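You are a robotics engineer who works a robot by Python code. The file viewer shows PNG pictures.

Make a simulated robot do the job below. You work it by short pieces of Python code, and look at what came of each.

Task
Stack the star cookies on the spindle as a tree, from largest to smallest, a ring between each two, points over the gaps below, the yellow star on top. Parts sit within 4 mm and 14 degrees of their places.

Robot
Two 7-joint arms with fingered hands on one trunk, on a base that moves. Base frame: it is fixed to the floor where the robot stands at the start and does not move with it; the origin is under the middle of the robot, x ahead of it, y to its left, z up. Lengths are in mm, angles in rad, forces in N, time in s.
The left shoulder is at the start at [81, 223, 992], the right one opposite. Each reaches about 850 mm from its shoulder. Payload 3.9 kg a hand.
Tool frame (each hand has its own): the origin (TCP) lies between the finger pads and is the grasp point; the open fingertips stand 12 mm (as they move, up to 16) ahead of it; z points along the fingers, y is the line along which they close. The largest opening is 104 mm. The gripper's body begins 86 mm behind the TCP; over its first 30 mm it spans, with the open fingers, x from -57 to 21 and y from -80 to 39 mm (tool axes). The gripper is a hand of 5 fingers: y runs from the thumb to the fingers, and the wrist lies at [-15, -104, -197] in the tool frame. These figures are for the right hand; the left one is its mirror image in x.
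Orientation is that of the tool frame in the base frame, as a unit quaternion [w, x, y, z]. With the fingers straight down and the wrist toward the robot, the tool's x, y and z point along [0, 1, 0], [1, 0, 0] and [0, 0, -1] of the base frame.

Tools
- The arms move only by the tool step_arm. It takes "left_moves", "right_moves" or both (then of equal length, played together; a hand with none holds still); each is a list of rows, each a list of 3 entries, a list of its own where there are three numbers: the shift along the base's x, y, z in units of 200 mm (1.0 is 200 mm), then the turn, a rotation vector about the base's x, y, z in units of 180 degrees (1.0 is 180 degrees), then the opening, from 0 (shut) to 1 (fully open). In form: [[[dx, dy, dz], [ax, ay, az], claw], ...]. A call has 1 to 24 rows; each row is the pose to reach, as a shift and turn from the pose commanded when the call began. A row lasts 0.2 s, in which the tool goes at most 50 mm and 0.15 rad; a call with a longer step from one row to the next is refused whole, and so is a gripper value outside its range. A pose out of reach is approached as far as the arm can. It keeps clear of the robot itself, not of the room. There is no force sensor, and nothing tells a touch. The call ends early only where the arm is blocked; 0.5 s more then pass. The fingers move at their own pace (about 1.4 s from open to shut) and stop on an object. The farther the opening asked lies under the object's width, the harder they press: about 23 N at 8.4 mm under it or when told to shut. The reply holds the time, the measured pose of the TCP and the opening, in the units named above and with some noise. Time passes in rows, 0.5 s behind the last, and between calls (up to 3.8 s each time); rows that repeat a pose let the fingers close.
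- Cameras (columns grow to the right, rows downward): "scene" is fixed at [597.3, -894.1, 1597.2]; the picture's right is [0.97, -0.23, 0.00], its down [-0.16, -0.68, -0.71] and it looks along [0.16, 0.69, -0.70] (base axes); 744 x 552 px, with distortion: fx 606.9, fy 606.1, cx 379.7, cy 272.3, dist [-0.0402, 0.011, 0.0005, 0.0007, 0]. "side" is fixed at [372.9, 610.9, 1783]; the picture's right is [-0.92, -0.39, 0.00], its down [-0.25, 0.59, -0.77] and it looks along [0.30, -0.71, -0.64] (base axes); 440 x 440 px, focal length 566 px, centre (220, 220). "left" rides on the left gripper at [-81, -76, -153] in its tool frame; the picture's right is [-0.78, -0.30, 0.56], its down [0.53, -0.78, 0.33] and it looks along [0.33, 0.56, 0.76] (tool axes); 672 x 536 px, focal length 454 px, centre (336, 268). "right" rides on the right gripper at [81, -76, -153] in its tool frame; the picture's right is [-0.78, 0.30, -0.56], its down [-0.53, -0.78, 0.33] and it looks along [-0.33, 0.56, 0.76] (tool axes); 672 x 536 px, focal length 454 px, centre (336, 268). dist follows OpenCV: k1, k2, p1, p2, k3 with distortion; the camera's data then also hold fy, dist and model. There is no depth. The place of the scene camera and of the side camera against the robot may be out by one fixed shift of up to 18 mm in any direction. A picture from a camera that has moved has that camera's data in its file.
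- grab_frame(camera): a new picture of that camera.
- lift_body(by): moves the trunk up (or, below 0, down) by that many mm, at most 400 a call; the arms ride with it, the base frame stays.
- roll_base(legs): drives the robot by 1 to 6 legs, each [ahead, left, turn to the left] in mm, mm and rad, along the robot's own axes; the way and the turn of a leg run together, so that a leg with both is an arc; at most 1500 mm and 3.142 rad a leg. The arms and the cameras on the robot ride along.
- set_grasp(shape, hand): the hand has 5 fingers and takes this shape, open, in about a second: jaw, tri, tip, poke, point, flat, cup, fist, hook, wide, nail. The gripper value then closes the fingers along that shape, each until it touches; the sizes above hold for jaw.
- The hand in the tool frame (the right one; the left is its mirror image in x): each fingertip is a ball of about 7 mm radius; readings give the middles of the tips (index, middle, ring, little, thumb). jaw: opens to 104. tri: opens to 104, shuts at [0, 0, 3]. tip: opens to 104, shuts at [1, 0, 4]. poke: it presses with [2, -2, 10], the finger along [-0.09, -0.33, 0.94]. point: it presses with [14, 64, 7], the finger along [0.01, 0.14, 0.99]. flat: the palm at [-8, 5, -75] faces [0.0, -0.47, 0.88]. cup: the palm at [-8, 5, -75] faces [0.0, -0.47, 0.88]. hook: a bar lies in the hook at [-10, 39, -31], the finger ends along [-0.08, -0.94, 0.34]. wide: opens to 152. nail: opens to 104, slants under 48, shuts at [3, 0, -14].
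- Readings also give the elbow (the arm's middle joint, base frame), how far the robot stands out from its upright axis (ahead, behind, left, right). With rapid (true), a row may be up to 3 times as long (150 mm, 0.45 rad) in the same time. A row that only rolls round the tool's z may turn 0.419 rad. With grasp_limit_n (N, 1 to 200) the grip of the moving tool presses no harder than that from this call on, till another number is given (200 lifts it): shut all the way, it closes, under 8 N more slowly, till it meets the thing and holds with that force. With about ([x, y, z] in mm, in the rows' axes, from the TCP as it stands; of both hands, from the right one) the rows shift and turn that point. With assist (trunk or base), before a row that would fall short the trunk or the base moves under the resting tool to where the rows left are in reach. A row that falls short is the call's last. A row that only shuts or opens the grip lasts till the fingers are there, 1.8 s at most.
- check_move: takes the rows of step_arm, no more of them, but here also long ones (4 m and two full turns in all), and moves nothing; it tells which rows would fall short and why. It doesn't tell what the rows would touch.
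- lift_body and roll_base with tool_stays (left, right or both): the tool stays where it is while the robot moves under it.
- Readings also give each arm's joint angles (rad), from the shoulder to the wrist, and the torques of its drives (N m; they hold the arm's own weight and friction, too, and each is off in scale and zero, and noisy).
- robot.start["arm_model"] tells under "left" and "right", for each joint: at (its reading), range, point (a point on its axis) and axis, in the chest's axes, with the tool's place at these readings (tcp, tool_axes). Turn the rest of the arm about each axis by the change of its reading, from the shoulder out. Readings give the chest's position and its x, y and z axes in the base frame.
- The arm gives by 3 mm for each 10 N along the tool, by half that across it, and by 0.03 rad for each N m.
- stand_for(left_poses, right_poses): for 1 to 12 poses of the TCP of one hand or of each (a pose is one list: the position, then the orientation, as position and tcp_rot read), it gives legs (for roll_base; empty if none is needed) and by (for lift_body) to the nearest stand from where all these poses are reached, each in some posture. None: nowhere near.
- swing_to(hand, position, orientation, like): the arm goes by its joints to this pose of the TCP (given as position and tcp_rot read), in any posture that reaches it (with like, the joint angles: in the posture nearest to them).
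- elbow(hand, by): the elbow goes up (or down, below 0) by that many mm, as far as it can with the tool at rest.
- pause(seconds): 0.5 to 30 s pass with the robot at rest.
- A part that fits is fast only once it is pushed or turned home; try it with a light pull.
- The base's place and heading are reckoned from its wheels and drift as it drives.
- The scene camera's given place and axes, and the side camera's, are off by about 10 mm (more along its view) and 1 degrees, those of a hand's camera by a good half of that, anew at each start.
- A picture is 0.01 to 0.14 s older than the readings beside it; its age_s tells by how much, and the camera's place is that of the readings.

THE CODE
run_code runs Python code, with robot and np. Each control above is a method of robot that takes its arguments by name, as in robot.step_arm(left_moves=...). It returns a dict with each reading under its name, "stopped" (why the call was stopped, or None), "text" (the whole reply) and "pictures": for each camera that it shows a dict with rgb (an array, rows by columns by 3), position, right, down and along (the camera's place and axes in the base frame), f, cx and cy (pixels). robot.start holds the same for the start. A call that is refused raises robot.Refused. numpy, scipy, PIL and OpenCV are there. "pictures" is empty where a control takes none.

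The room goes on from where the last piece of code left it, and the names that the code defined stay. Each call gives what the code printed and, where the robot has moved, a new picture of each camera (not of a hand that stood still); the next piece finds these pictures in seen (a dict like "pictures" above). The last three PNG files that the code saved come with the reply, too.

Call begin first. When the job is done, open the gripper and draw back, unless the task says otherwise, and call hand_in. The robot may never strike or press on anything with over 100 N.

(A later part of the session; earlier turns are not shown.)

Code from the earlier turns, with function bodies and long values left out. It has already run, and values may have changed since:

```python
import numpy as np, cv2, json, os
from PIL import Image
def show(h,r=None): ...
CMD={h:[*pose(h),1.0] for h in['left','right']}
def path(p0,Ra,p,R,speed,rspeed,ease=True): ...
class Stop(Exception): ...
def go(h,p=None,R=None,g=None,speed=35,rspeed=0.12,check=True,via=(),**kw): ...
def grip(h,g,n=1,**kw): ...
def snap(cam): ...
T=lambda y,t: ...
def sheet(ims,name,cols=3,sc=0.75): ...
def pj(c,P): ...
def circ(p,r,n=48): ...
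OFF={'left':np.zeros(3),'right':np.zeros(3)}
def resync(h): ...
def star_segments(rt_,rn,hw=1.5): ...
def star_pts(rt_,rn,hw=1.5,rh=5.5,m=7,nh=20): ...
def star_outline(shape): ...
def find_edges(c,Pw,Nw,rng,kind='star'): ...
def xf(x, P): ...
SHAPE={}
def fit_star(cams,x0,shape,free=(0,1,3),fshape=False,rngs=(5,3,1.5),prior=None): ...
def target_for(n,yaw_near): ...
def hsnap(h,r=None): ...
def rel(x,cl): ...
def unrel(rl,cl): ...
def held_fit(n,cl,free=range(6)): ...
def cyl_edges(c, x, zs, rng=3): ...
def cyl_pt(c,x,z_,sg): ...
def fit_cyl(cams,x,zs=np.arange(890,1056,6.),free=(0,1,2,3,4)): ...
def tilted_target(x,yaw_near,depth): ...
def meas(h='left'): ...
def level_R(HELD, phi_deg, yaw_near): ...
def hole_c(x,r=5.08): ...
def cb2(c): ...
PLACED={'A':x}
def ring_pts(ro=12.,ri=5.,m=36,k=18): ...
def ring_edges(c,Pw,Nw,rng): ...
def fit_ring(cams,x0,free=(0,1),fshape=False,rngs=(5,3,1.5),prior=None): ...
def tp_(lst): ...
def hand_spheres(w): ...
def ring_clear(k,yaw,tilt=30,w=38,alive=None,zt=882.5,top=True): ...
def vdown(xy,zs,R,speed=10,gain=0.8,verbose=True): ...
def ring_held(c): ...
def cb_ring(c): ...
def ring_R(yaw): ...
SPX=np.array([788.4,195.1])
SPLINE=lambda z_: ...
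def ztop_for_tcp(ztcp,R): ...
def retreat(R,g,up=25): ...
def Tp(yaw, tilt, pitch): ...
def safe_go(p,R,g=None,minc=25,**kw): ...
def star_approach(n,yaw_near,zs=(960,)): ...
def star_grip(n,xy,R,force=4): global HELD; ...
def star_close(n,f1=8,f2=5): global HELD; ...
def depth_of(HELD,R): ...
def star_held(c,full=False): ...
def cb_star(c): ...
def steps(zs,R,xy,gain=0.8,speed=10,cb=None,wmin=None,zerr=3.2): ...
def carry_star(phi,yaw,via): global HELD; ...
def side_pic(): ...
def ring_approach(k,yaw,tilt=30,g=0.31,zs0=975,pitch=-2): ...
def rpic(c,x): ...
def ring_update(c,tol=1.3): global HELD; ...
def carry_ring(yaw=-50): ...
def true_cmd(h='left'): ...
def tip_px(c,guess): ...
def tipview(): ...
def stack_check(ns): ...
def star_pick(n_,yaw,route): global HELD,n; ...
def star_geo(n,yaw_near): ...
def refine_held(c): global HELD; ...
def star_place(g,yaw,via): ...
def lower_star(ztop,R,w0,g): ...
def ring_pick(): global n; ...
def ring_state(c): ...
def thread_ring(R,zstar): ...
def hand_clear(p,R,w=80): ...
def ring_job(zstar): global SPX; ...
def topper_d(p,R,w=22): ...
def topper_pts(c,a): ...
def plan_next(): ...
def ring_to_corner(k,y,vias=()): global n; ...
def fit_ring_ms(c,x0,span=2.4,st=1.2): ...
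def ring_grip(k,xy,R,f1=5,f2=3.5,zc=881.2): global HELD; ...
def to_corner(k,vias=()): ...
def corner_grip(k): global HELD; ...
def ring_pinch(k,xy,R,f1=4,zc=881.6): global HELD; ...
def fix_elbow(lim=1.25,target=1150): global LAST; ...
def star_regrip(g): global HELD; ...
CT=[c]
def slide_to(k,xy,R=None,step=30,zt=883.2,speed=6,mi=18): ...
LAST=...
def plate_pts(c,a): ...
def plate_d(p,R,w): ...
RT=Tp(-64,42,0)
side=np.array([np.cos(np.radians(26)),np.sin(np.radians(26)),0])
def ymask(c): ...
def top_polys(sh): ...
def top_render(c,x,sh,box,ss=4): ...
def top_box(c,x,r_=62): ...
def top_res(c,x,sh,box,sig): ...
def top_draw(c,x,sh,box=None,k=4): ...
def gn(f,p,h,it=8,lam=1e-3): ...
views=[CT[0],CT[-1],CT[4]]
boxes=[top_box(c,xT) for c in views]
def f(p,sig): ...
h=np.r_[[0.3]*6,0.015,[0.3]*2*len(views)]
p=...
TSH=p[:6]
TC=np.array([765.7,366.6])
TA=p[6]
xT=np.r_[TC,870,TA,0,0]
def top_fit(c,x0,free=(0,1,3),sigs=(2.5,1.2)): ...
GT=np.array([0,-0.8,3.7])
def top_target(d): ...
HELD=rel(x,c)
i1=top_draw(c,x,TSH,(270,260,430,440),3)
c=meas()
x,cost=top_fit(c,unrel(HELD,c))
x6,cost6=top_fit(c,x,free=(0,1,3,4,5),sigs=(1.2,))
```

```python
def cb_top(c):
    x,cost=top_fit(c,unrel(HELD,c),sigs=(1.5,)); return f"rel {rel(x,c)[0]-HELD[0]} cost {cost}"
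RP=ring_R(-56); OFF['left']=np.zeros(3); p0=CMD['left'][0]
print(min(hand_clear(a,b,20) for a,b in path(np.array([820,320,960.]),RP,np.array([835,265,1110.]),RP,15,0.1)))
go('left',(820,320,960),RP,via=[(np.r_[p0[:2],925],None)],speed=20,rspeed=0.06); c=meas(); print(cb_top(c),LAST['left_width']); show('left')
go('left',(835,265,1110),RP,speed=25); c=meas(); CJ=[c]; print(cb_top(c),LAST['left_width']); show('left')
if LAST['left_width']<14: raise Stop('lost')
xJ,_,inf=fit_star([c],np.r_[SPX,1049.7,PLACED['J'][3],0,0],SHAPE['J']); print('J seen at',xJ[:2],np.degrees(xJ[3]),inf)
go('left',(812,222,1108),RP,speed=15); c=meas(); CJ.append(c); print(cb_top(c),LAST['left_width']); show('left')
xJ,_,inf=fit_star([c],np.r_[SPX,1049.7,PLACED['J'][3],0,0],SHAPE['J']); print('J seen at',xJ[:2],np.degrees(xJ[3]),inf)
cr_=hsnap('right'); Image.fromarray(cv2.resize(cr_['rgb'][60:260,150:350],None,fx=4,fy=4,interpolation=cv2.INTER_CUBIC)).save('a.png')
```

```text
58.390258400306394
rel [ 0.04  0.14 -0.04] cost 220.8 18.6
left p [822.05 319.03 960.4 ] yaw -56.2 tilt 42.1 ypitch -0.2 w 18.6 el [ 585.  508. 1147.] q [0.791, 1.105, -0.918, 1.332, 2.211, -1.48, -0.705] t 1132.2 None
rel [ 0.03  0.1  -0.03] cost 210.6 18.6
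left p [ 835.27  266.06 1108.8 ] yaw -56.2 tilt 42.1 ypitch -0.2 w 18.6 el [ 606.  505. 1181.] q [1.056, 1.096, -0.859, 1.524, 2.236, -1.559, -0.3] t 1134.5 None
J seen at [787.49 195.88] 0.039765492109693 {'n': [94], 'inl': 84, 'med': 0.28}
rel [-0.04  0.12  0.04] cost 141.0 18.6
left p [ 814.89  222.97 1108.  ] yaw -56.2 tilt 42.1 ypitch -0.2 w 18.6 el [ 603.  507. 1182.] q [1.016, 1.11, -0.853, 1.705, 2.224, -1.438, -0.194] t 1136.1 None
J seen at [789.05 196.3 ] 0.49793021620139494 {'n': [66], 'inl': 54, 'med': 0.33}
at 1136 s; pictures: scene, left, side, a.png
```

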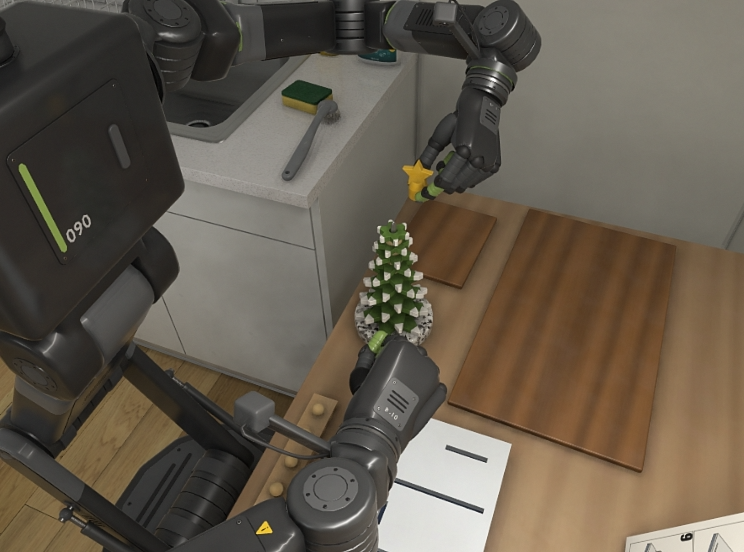

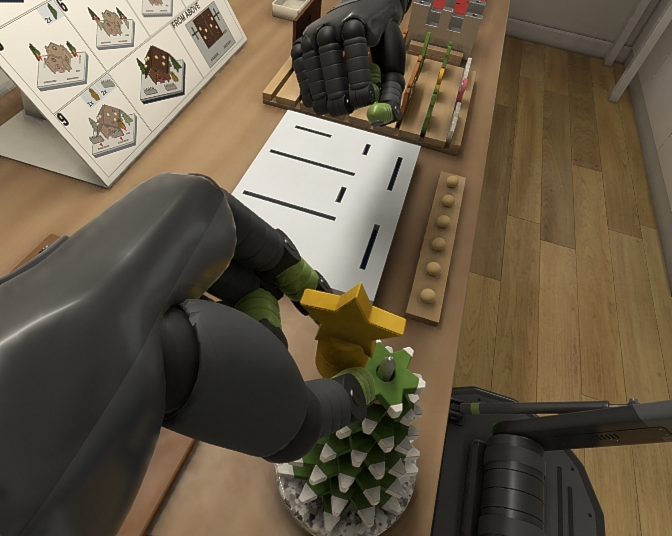

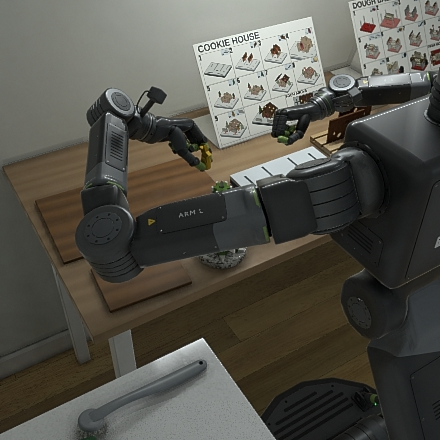

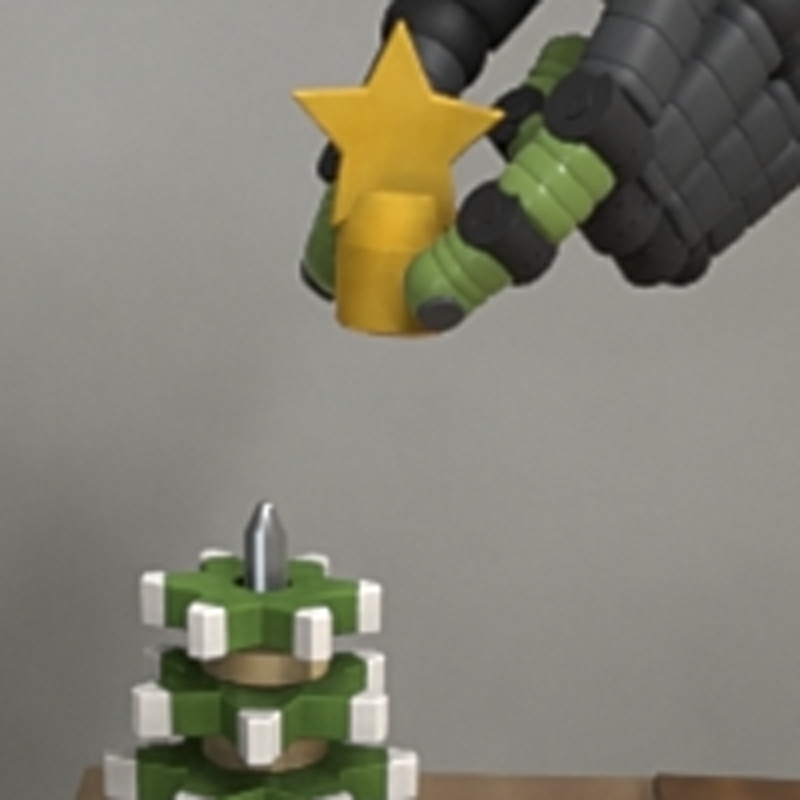

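```python
XT=np.array([788.4,195.8]); OFF['left']=np.zeros(3)
c,e=steps([1090,1080,1073],RP,XT,speed=8,gain=0.6,cb=cb_top,wmin=14)
cr_=hsnap('right'); x=unrel(HELD,c); xr,cost=top_fit(cr_,x,free=(0,2,5)); print('left cam',x[:3],'right cam',xr[:3],np.degrees(xr[3:]),cost)
xJ,_,inf=fit_star([cr_],np.r_[SPX,1049.7,PLACED['J'][3],0,0],SHAPE['J'],free=(0,2,3),rngs=(3,1.5)); print('J by right cam',xJ[:3],inf)
sc=snap('scene')
sheet([cv2.resize(cr_['rgb'][90:240,155:285],None,fx=5,fy=5,interpolation=cv2.INTER_CUBIC),cv2.resize(sc['rgb'][175:250,360:425],None,fx=10,fy=10,interpolation=cv2.INTER_CUBIC)],'a.png',2,1)
```

```text
z 1090.0 err [-1.46 -0.6  -0.13] w 18.6 rel [ 0.02  0.13 -0.02] cost 170.3 el 1181
z 1080.0 err [-2.17 -1.07 -0.12] w 18.6 rel [ 0.04  0.11 -0.04] cost 120.0 el 1182
z 1073.0 err [ 0.38  0.   -0.1 ] w 18.6 rel [ 0.05  0.14 -0.04] cost 179.6 el 1177
left cam [ 788.02  195.8  1073.1 ] right cam [ 788.5   195.8  1073.96] [-0.    0.02  0.66] 62.3
J by right cam [ 788.22  195.1  1050.11] {'n': [55], 'inl': 40, 'med': 0.29}
at 1140 s; pictures: scene, left, side, a.png
```

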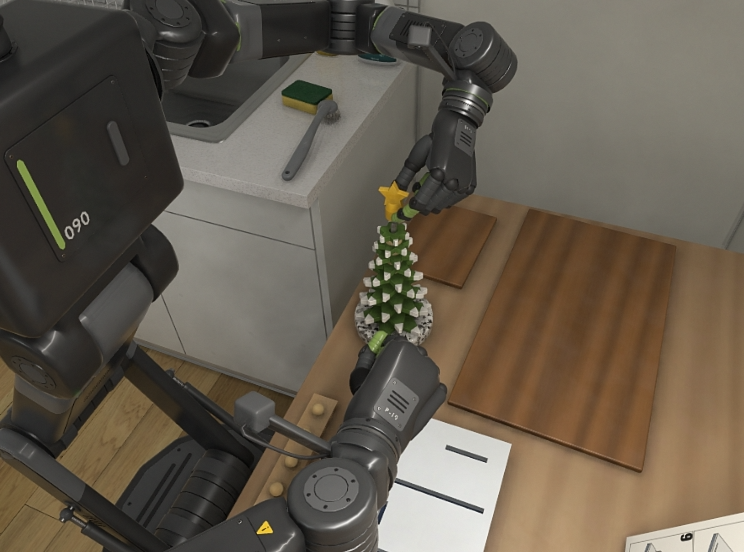

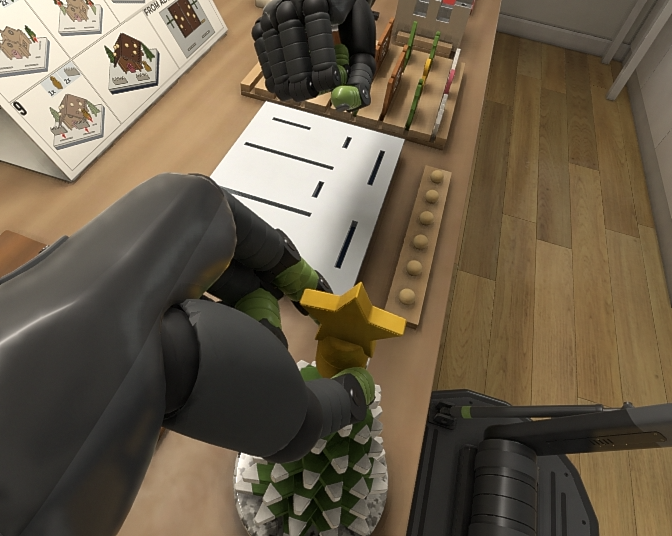

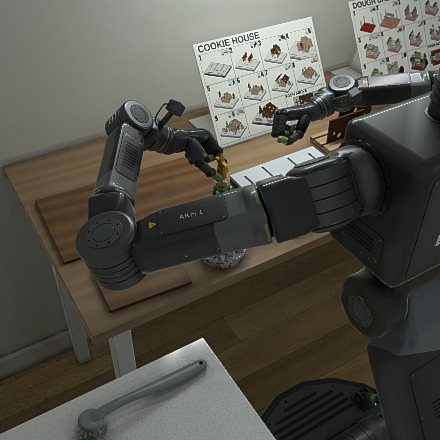

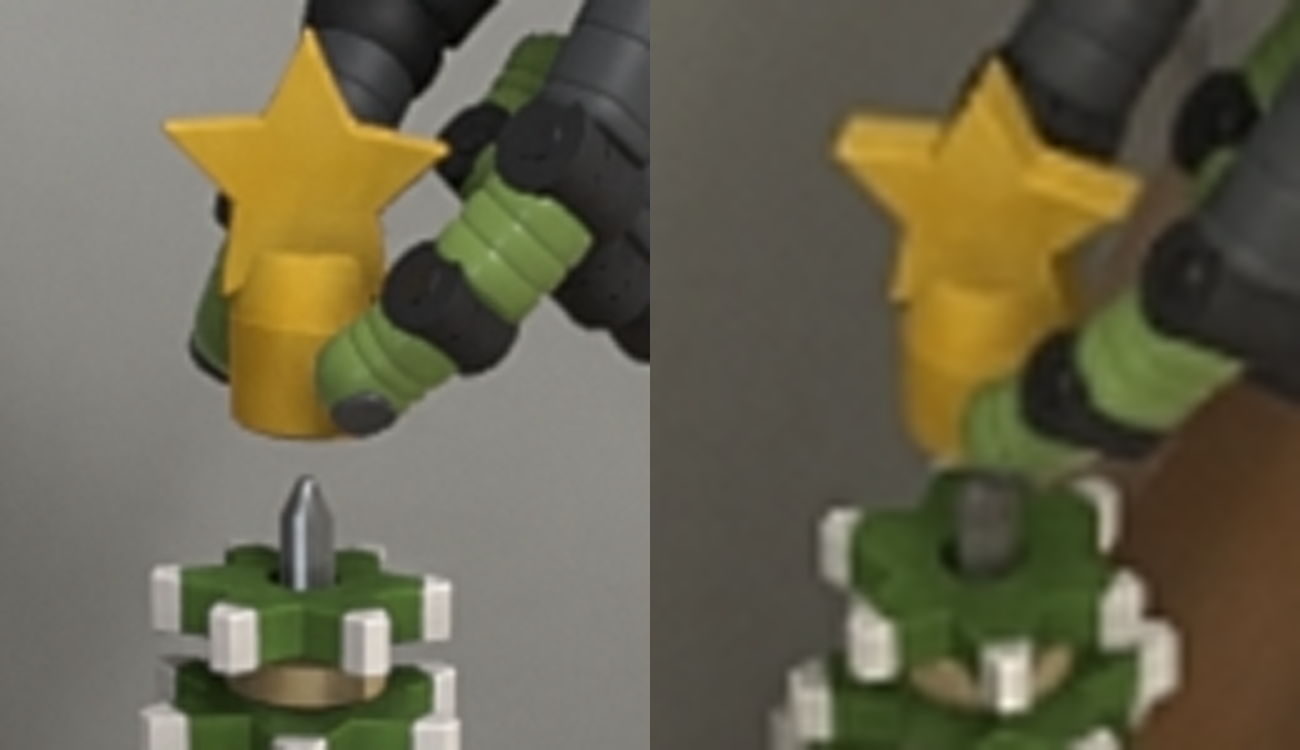

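```python
ims=[]
for z_ in (1068,1064,1060,1056,1052.5,1050.8):
    c,e=steps([z_],RP,XT,speed=3,gain=0.4,cb=None,wmin=14,zerr=2.6)
    x,cost=top_fit(c,unrel(HELD,c),sigs=(1.5,)); d=rel(x,c)[0]-HELD[0]
    cr_=hsnap('right'); xr,cost2=top_fit(cr_,x,free=(0,2,5),sigs=(1.5,)); print('   rel',d,'right cam',xr[:3],np.degrees(xr[5]).round(1))
    ims.append(cv2.resize(cr_['rgb'][100:240,165:275],None,fx=3.5,fy=3.5,interpolation=cv2.INTER_CUBIC))
    if np.linalg.norm(d)>2.2: print('shifted'); break
sheet(ims,'a.png',3,2)
```

```text
z 1068.0 err [ 0.37  0.51 -0.83] w 18.6  el 1178
   rel [ 0.04  0.14 -0.04] right cam [ 788.61  195.21 1068.92] -0.2
z 1064.0 err [1.29 1.59 0.25] w 18.6  el 1175
   rel [ 0.04  0.22 -0.04] right cam [ 787.72  194.05 1064.3 ] 0.7
z 1060.0 err [-0.68  0.72  0.17] w 18.6  el 1174
   rel [ 0.03  0.2  -0.03] right cam [ 789.61  194.93 1060.32] 0.3
z 1056.0 err [ 1.09 -1.19 -0.68] w 18.7  el 1173
   rel [ 0.66  0.48 -0.6 ] right cam [ 787.8   197.09 1056.91] 2.2
z 1052.5 err [-0.13 -0.61 -0.44] w 18.6  el 1170
   rel [ 0.05  0.7  -0.05] right cam [ 789.87  195.87 1053.11] -0.0
z 1050.8 err [-0.42  0.4  -0.55] w 18.9  el 1170
   rel [ 0.91  0.55 -0.82] right cam [ 789.99  195.63 1051.79] 1.9
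at 1146 s; pictures: scene, left, side
```

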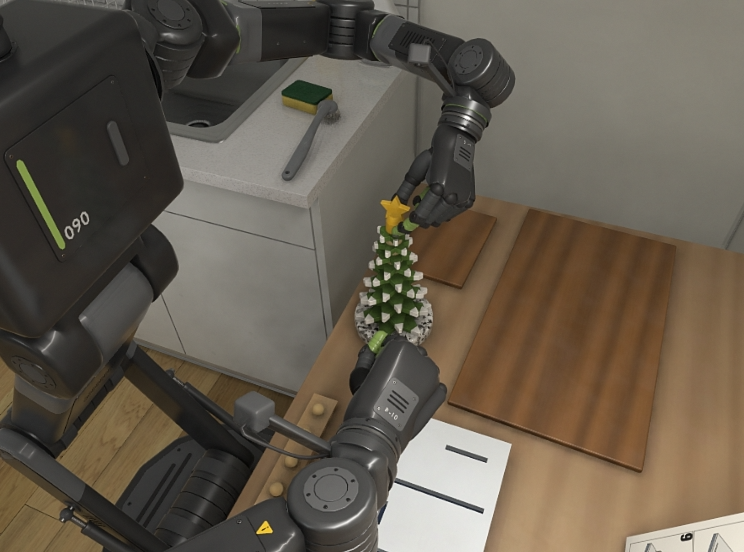

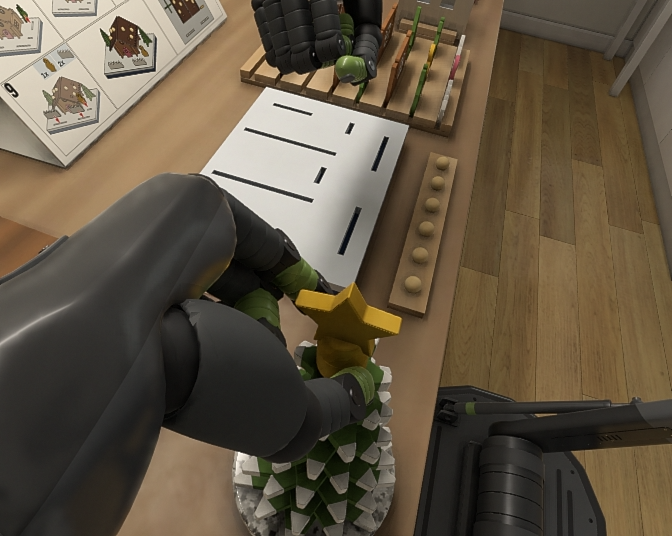

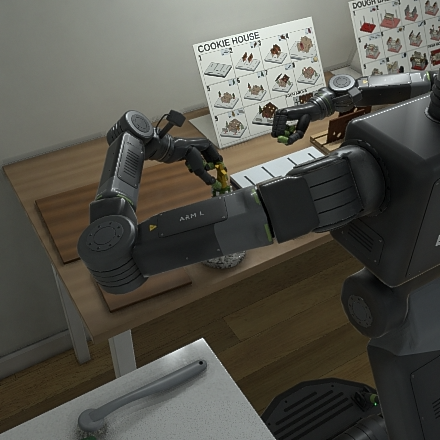

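```python
sheet(ims[3:],'a.png',3,1)
```

```text
at 1146 s; pictures: a.png
```

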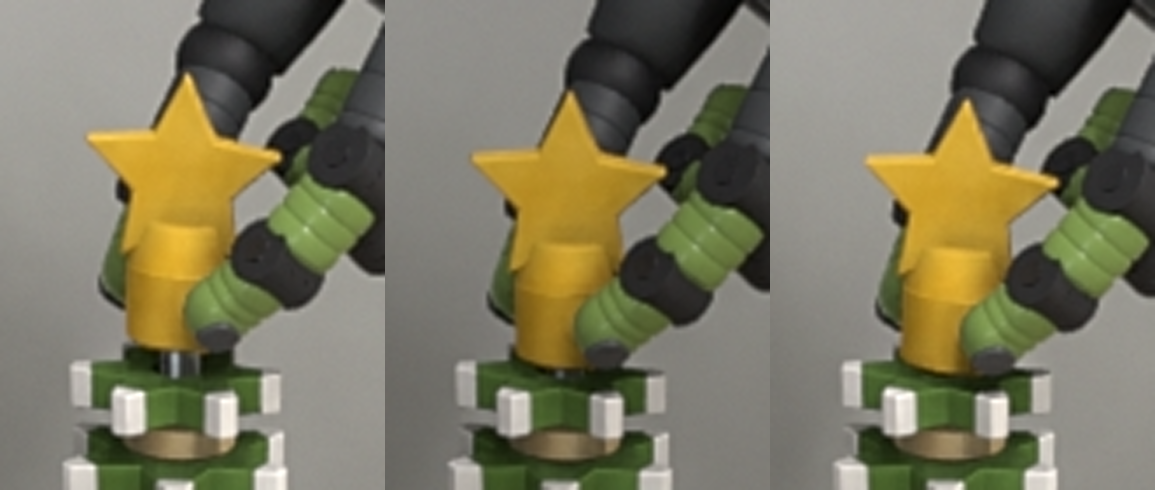

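```python
grip('left',0.36); p0=CMD['left'][0].copy(); sd=np.array([np.cos(np.radians(34)),np.sin(np.radians(34)),0])
cr_=hsnap('right'); i0=cv2.resize(cr_['rgb'][100:240,165:275],None,fx=3.5,fy=3.5,interpolation=cv2.INTER_CUBIC)
go('left',p0+sd*45+[0,0,18],via=[(p0+sd*3+[0,0,3],None),(p0+sd*15+[0,0,7],None)],speed=6); c1=meas()
go('left',p0+sd*85+[0,0,45],speed=20); c2=meas(); cr_=hsnap('right')
x0=np.r_[SPX,1049.7,0,0,0]
xr,cost=top_fit(cr_,x0,free=(0,2,5)); print('right cam',xr[:3],np.degrees(xr[3:]),cost)
for c in (c1,c2):
    x,cost=top_fit(c,x0,free=(0,1,3,4,5)); print('left cam',x[:3],np.degrees(x[3:]),cost)
stack_check('ABCEDFGHIJ')
sheet([i0,cv2.resize(cr_['rgb'][100:240,165:275],None,fx=3.5,fy=3.5,interpolation=cv2.INTER_CUBIC),cv2.resize(cr_['rgb'][110:450,130:310],None,fx=2.5,fy=2.5,interpolation=cv2.INTER_CUBIC)],'a.png',3,1)
```

```text
right cam [ 788.51  195.1  1050.05] [ 0.    0.   -0.29] 49.3
left cam [ 788.5   194.44 1049.7 ] [-2.35 -0.35  0.73] 28.9
left cam [ 788.11  194.55 1049.7 ] [-1.39 -0.51  0.16] 23.8
  A u 788.6 z 887.8 phi -29.1 22;  B u 787.6 z 907.2 phi 1.4 22;  C u 786.6 z 924.7 phi -84.5 17;  E u 787.9 z 942.3 phi -58.7 28;  D u 787.5 z 961.2 phi -26.4 22;  F u 788.5 z 980.1 phi 4.5 17;  G u 790.3 z 996.5 phi -91.6 24;  H u 788.3 z 1014.4 phi 3.0 18;  I u 789.5 z 1031.8 phi -93.3 13;  J u 789.7 z 1049.8 phi -2.6 27;
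at 1152 s; pictures: scene, left, side, a.png
```

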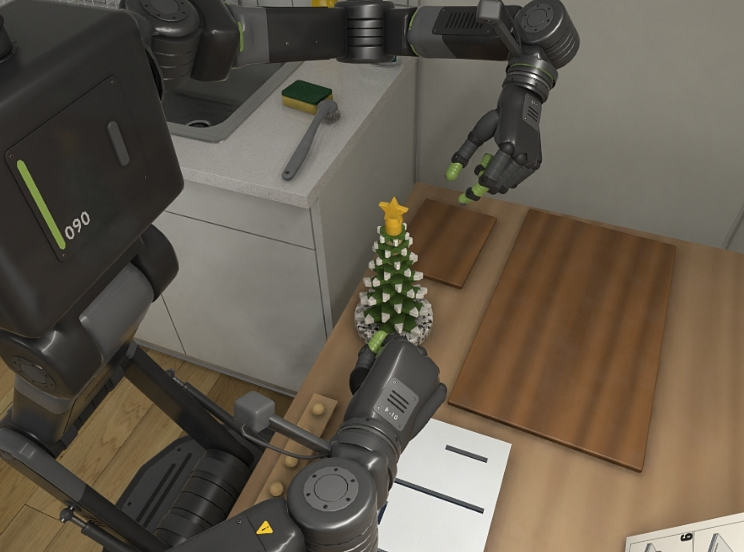

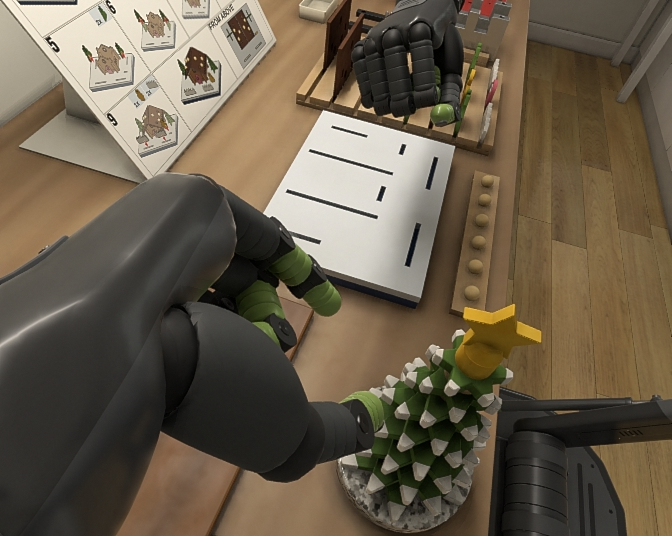

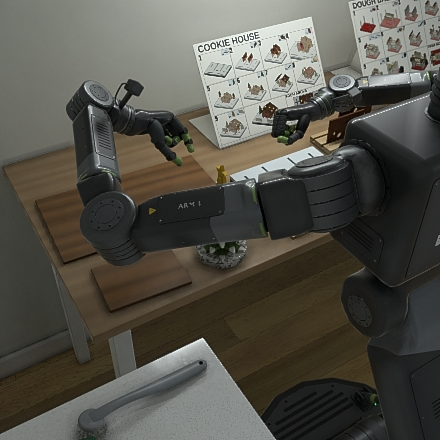

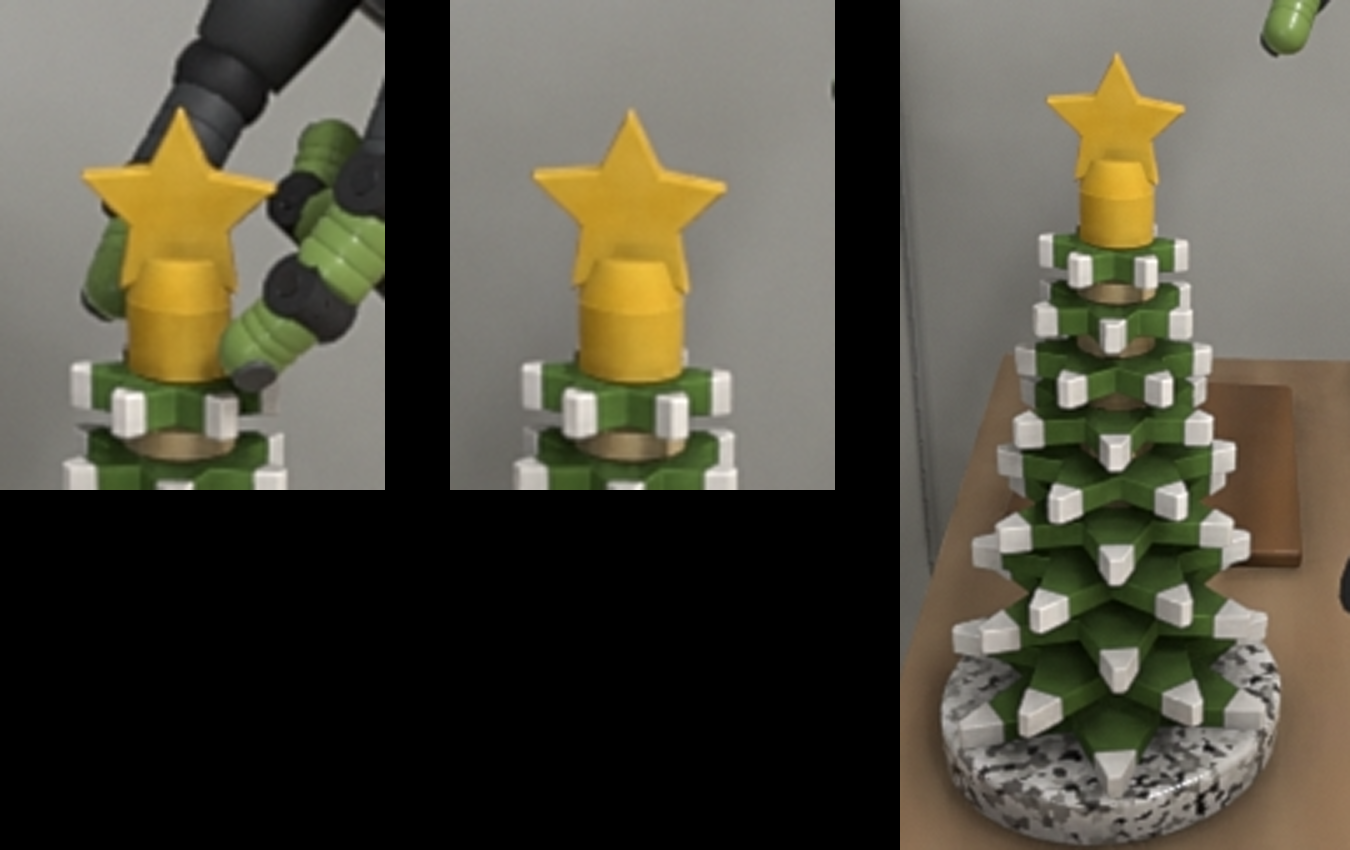

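```python
safe_go((930,330,1120),T(-35,30),1.0)
pr=CMD['right'][0].copy(); print(pr,CMD['right'][2]); go('right',pr+[0,-40,70],speed=20)
LAST=robot.set_grasp(shape='jaw',hand='right'); print(LAST['stopped'],LAST['right_width'],LAST['left_width'])
LAST=robot.pause(seconds=3)
a=robot.start['pictures']['scene']['rgb']; b=robot.grab_frame(camera='scene')['pictures']['scene']['rgb']
Image.fromarray(np.hstack([a,b])).save('a.png')
a=robot.start['pictures']['side']['rgb']; b=robot.grab_frame(camera='side')['pictures']['side']['rgb']
Image.fromarray(cv2.resize(np.hstack([a,b]),None,fx=1.7,fy=1.7,interpolation=cv2.INTER_CUBIC)).save('b.png')
```

```text
at [ 932.  329. 1120.] hand-sp 89 arm-sp [342, 348] el [ 617.  506. 1200.] q [ 1.18  1.09 -0.87  1.34  2.   -1.42 -0.23] w 96.4
[ 844.73   -2.57 1040.4 ] 1.0
None 95.9 96.4
at 1160 s; pictures: scene, right, left, side, a.png, b.png
```

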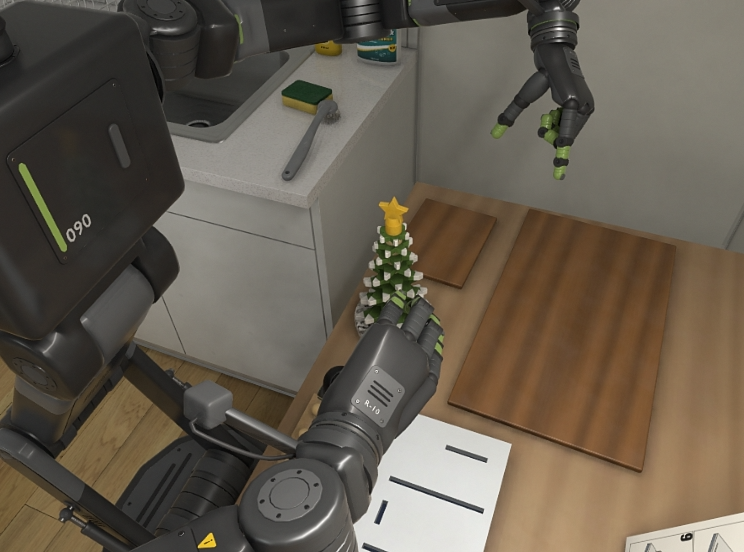

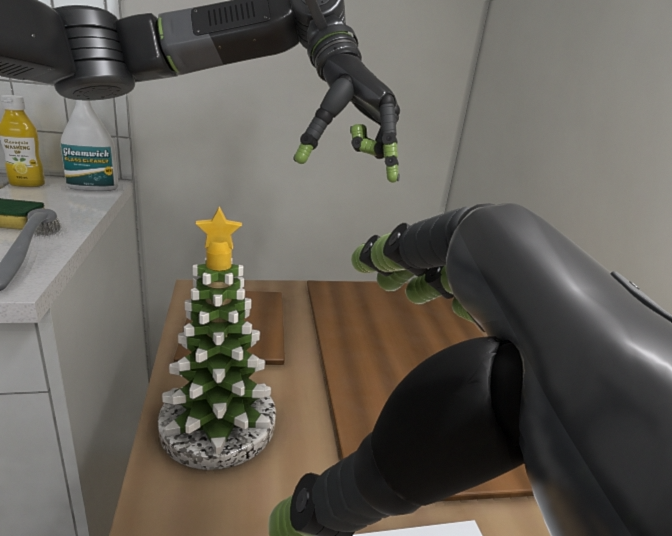

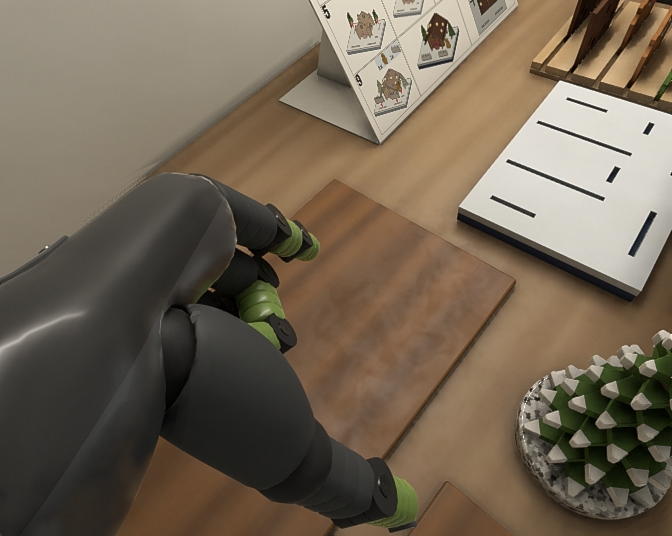

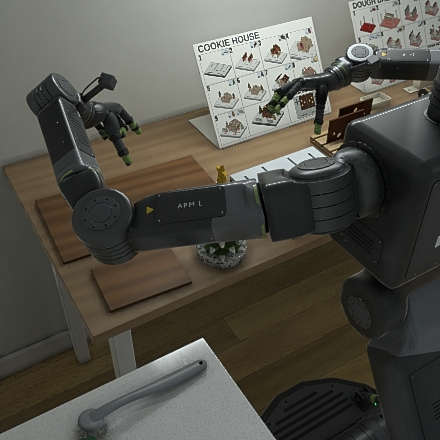

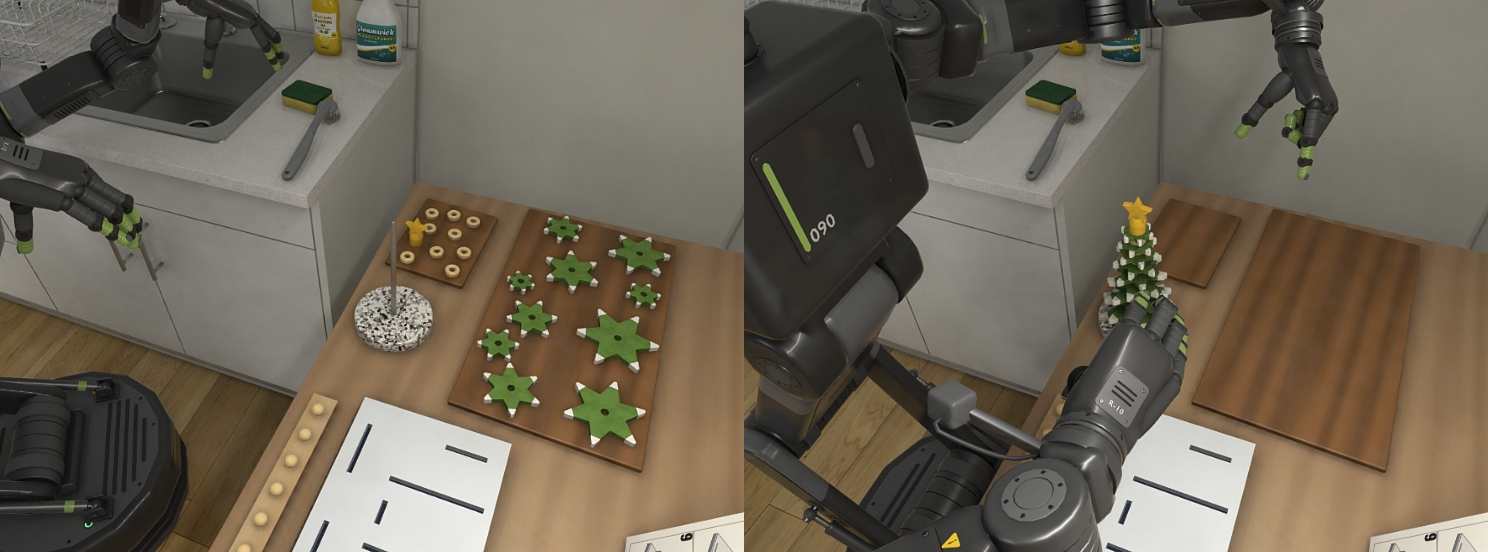

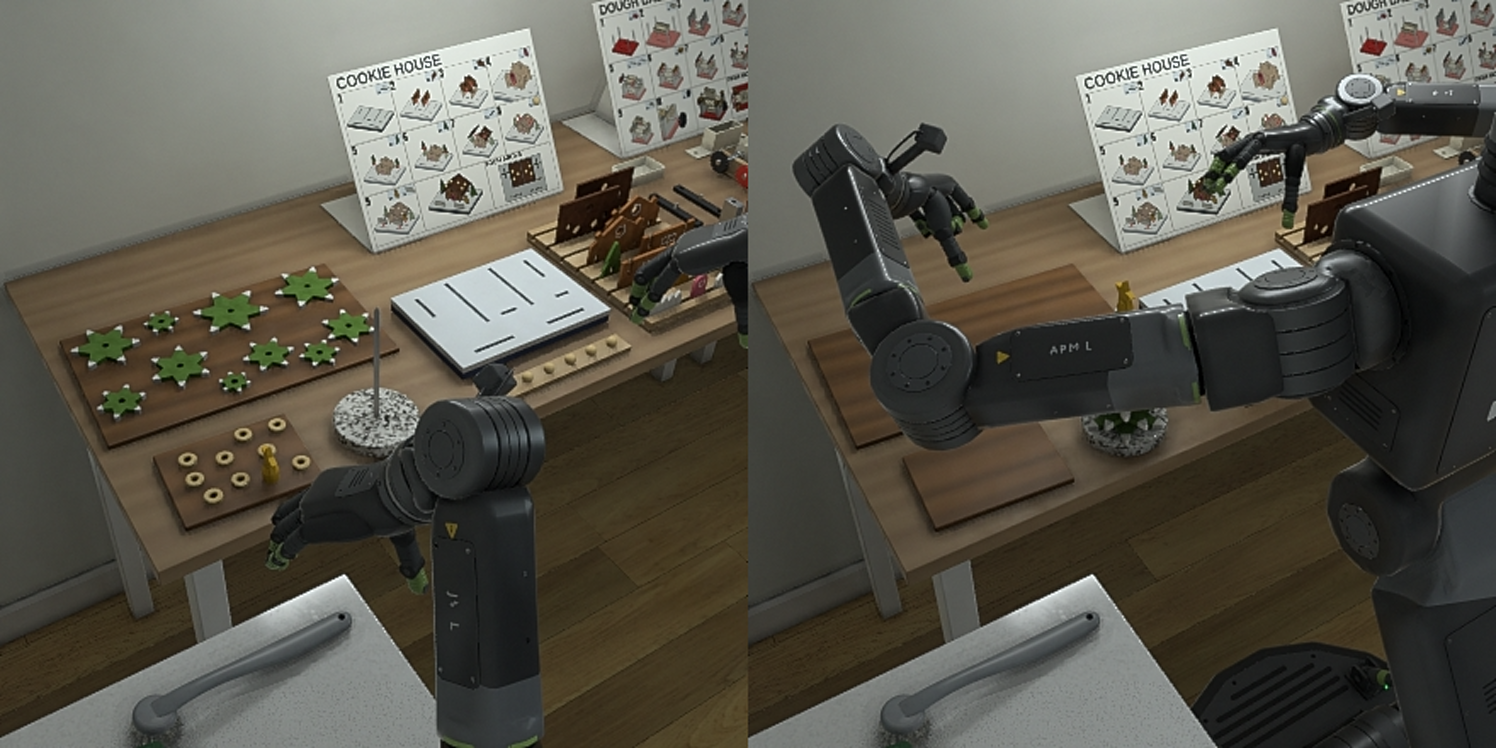

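Request:
hand_in()

```text
Handed in.
```

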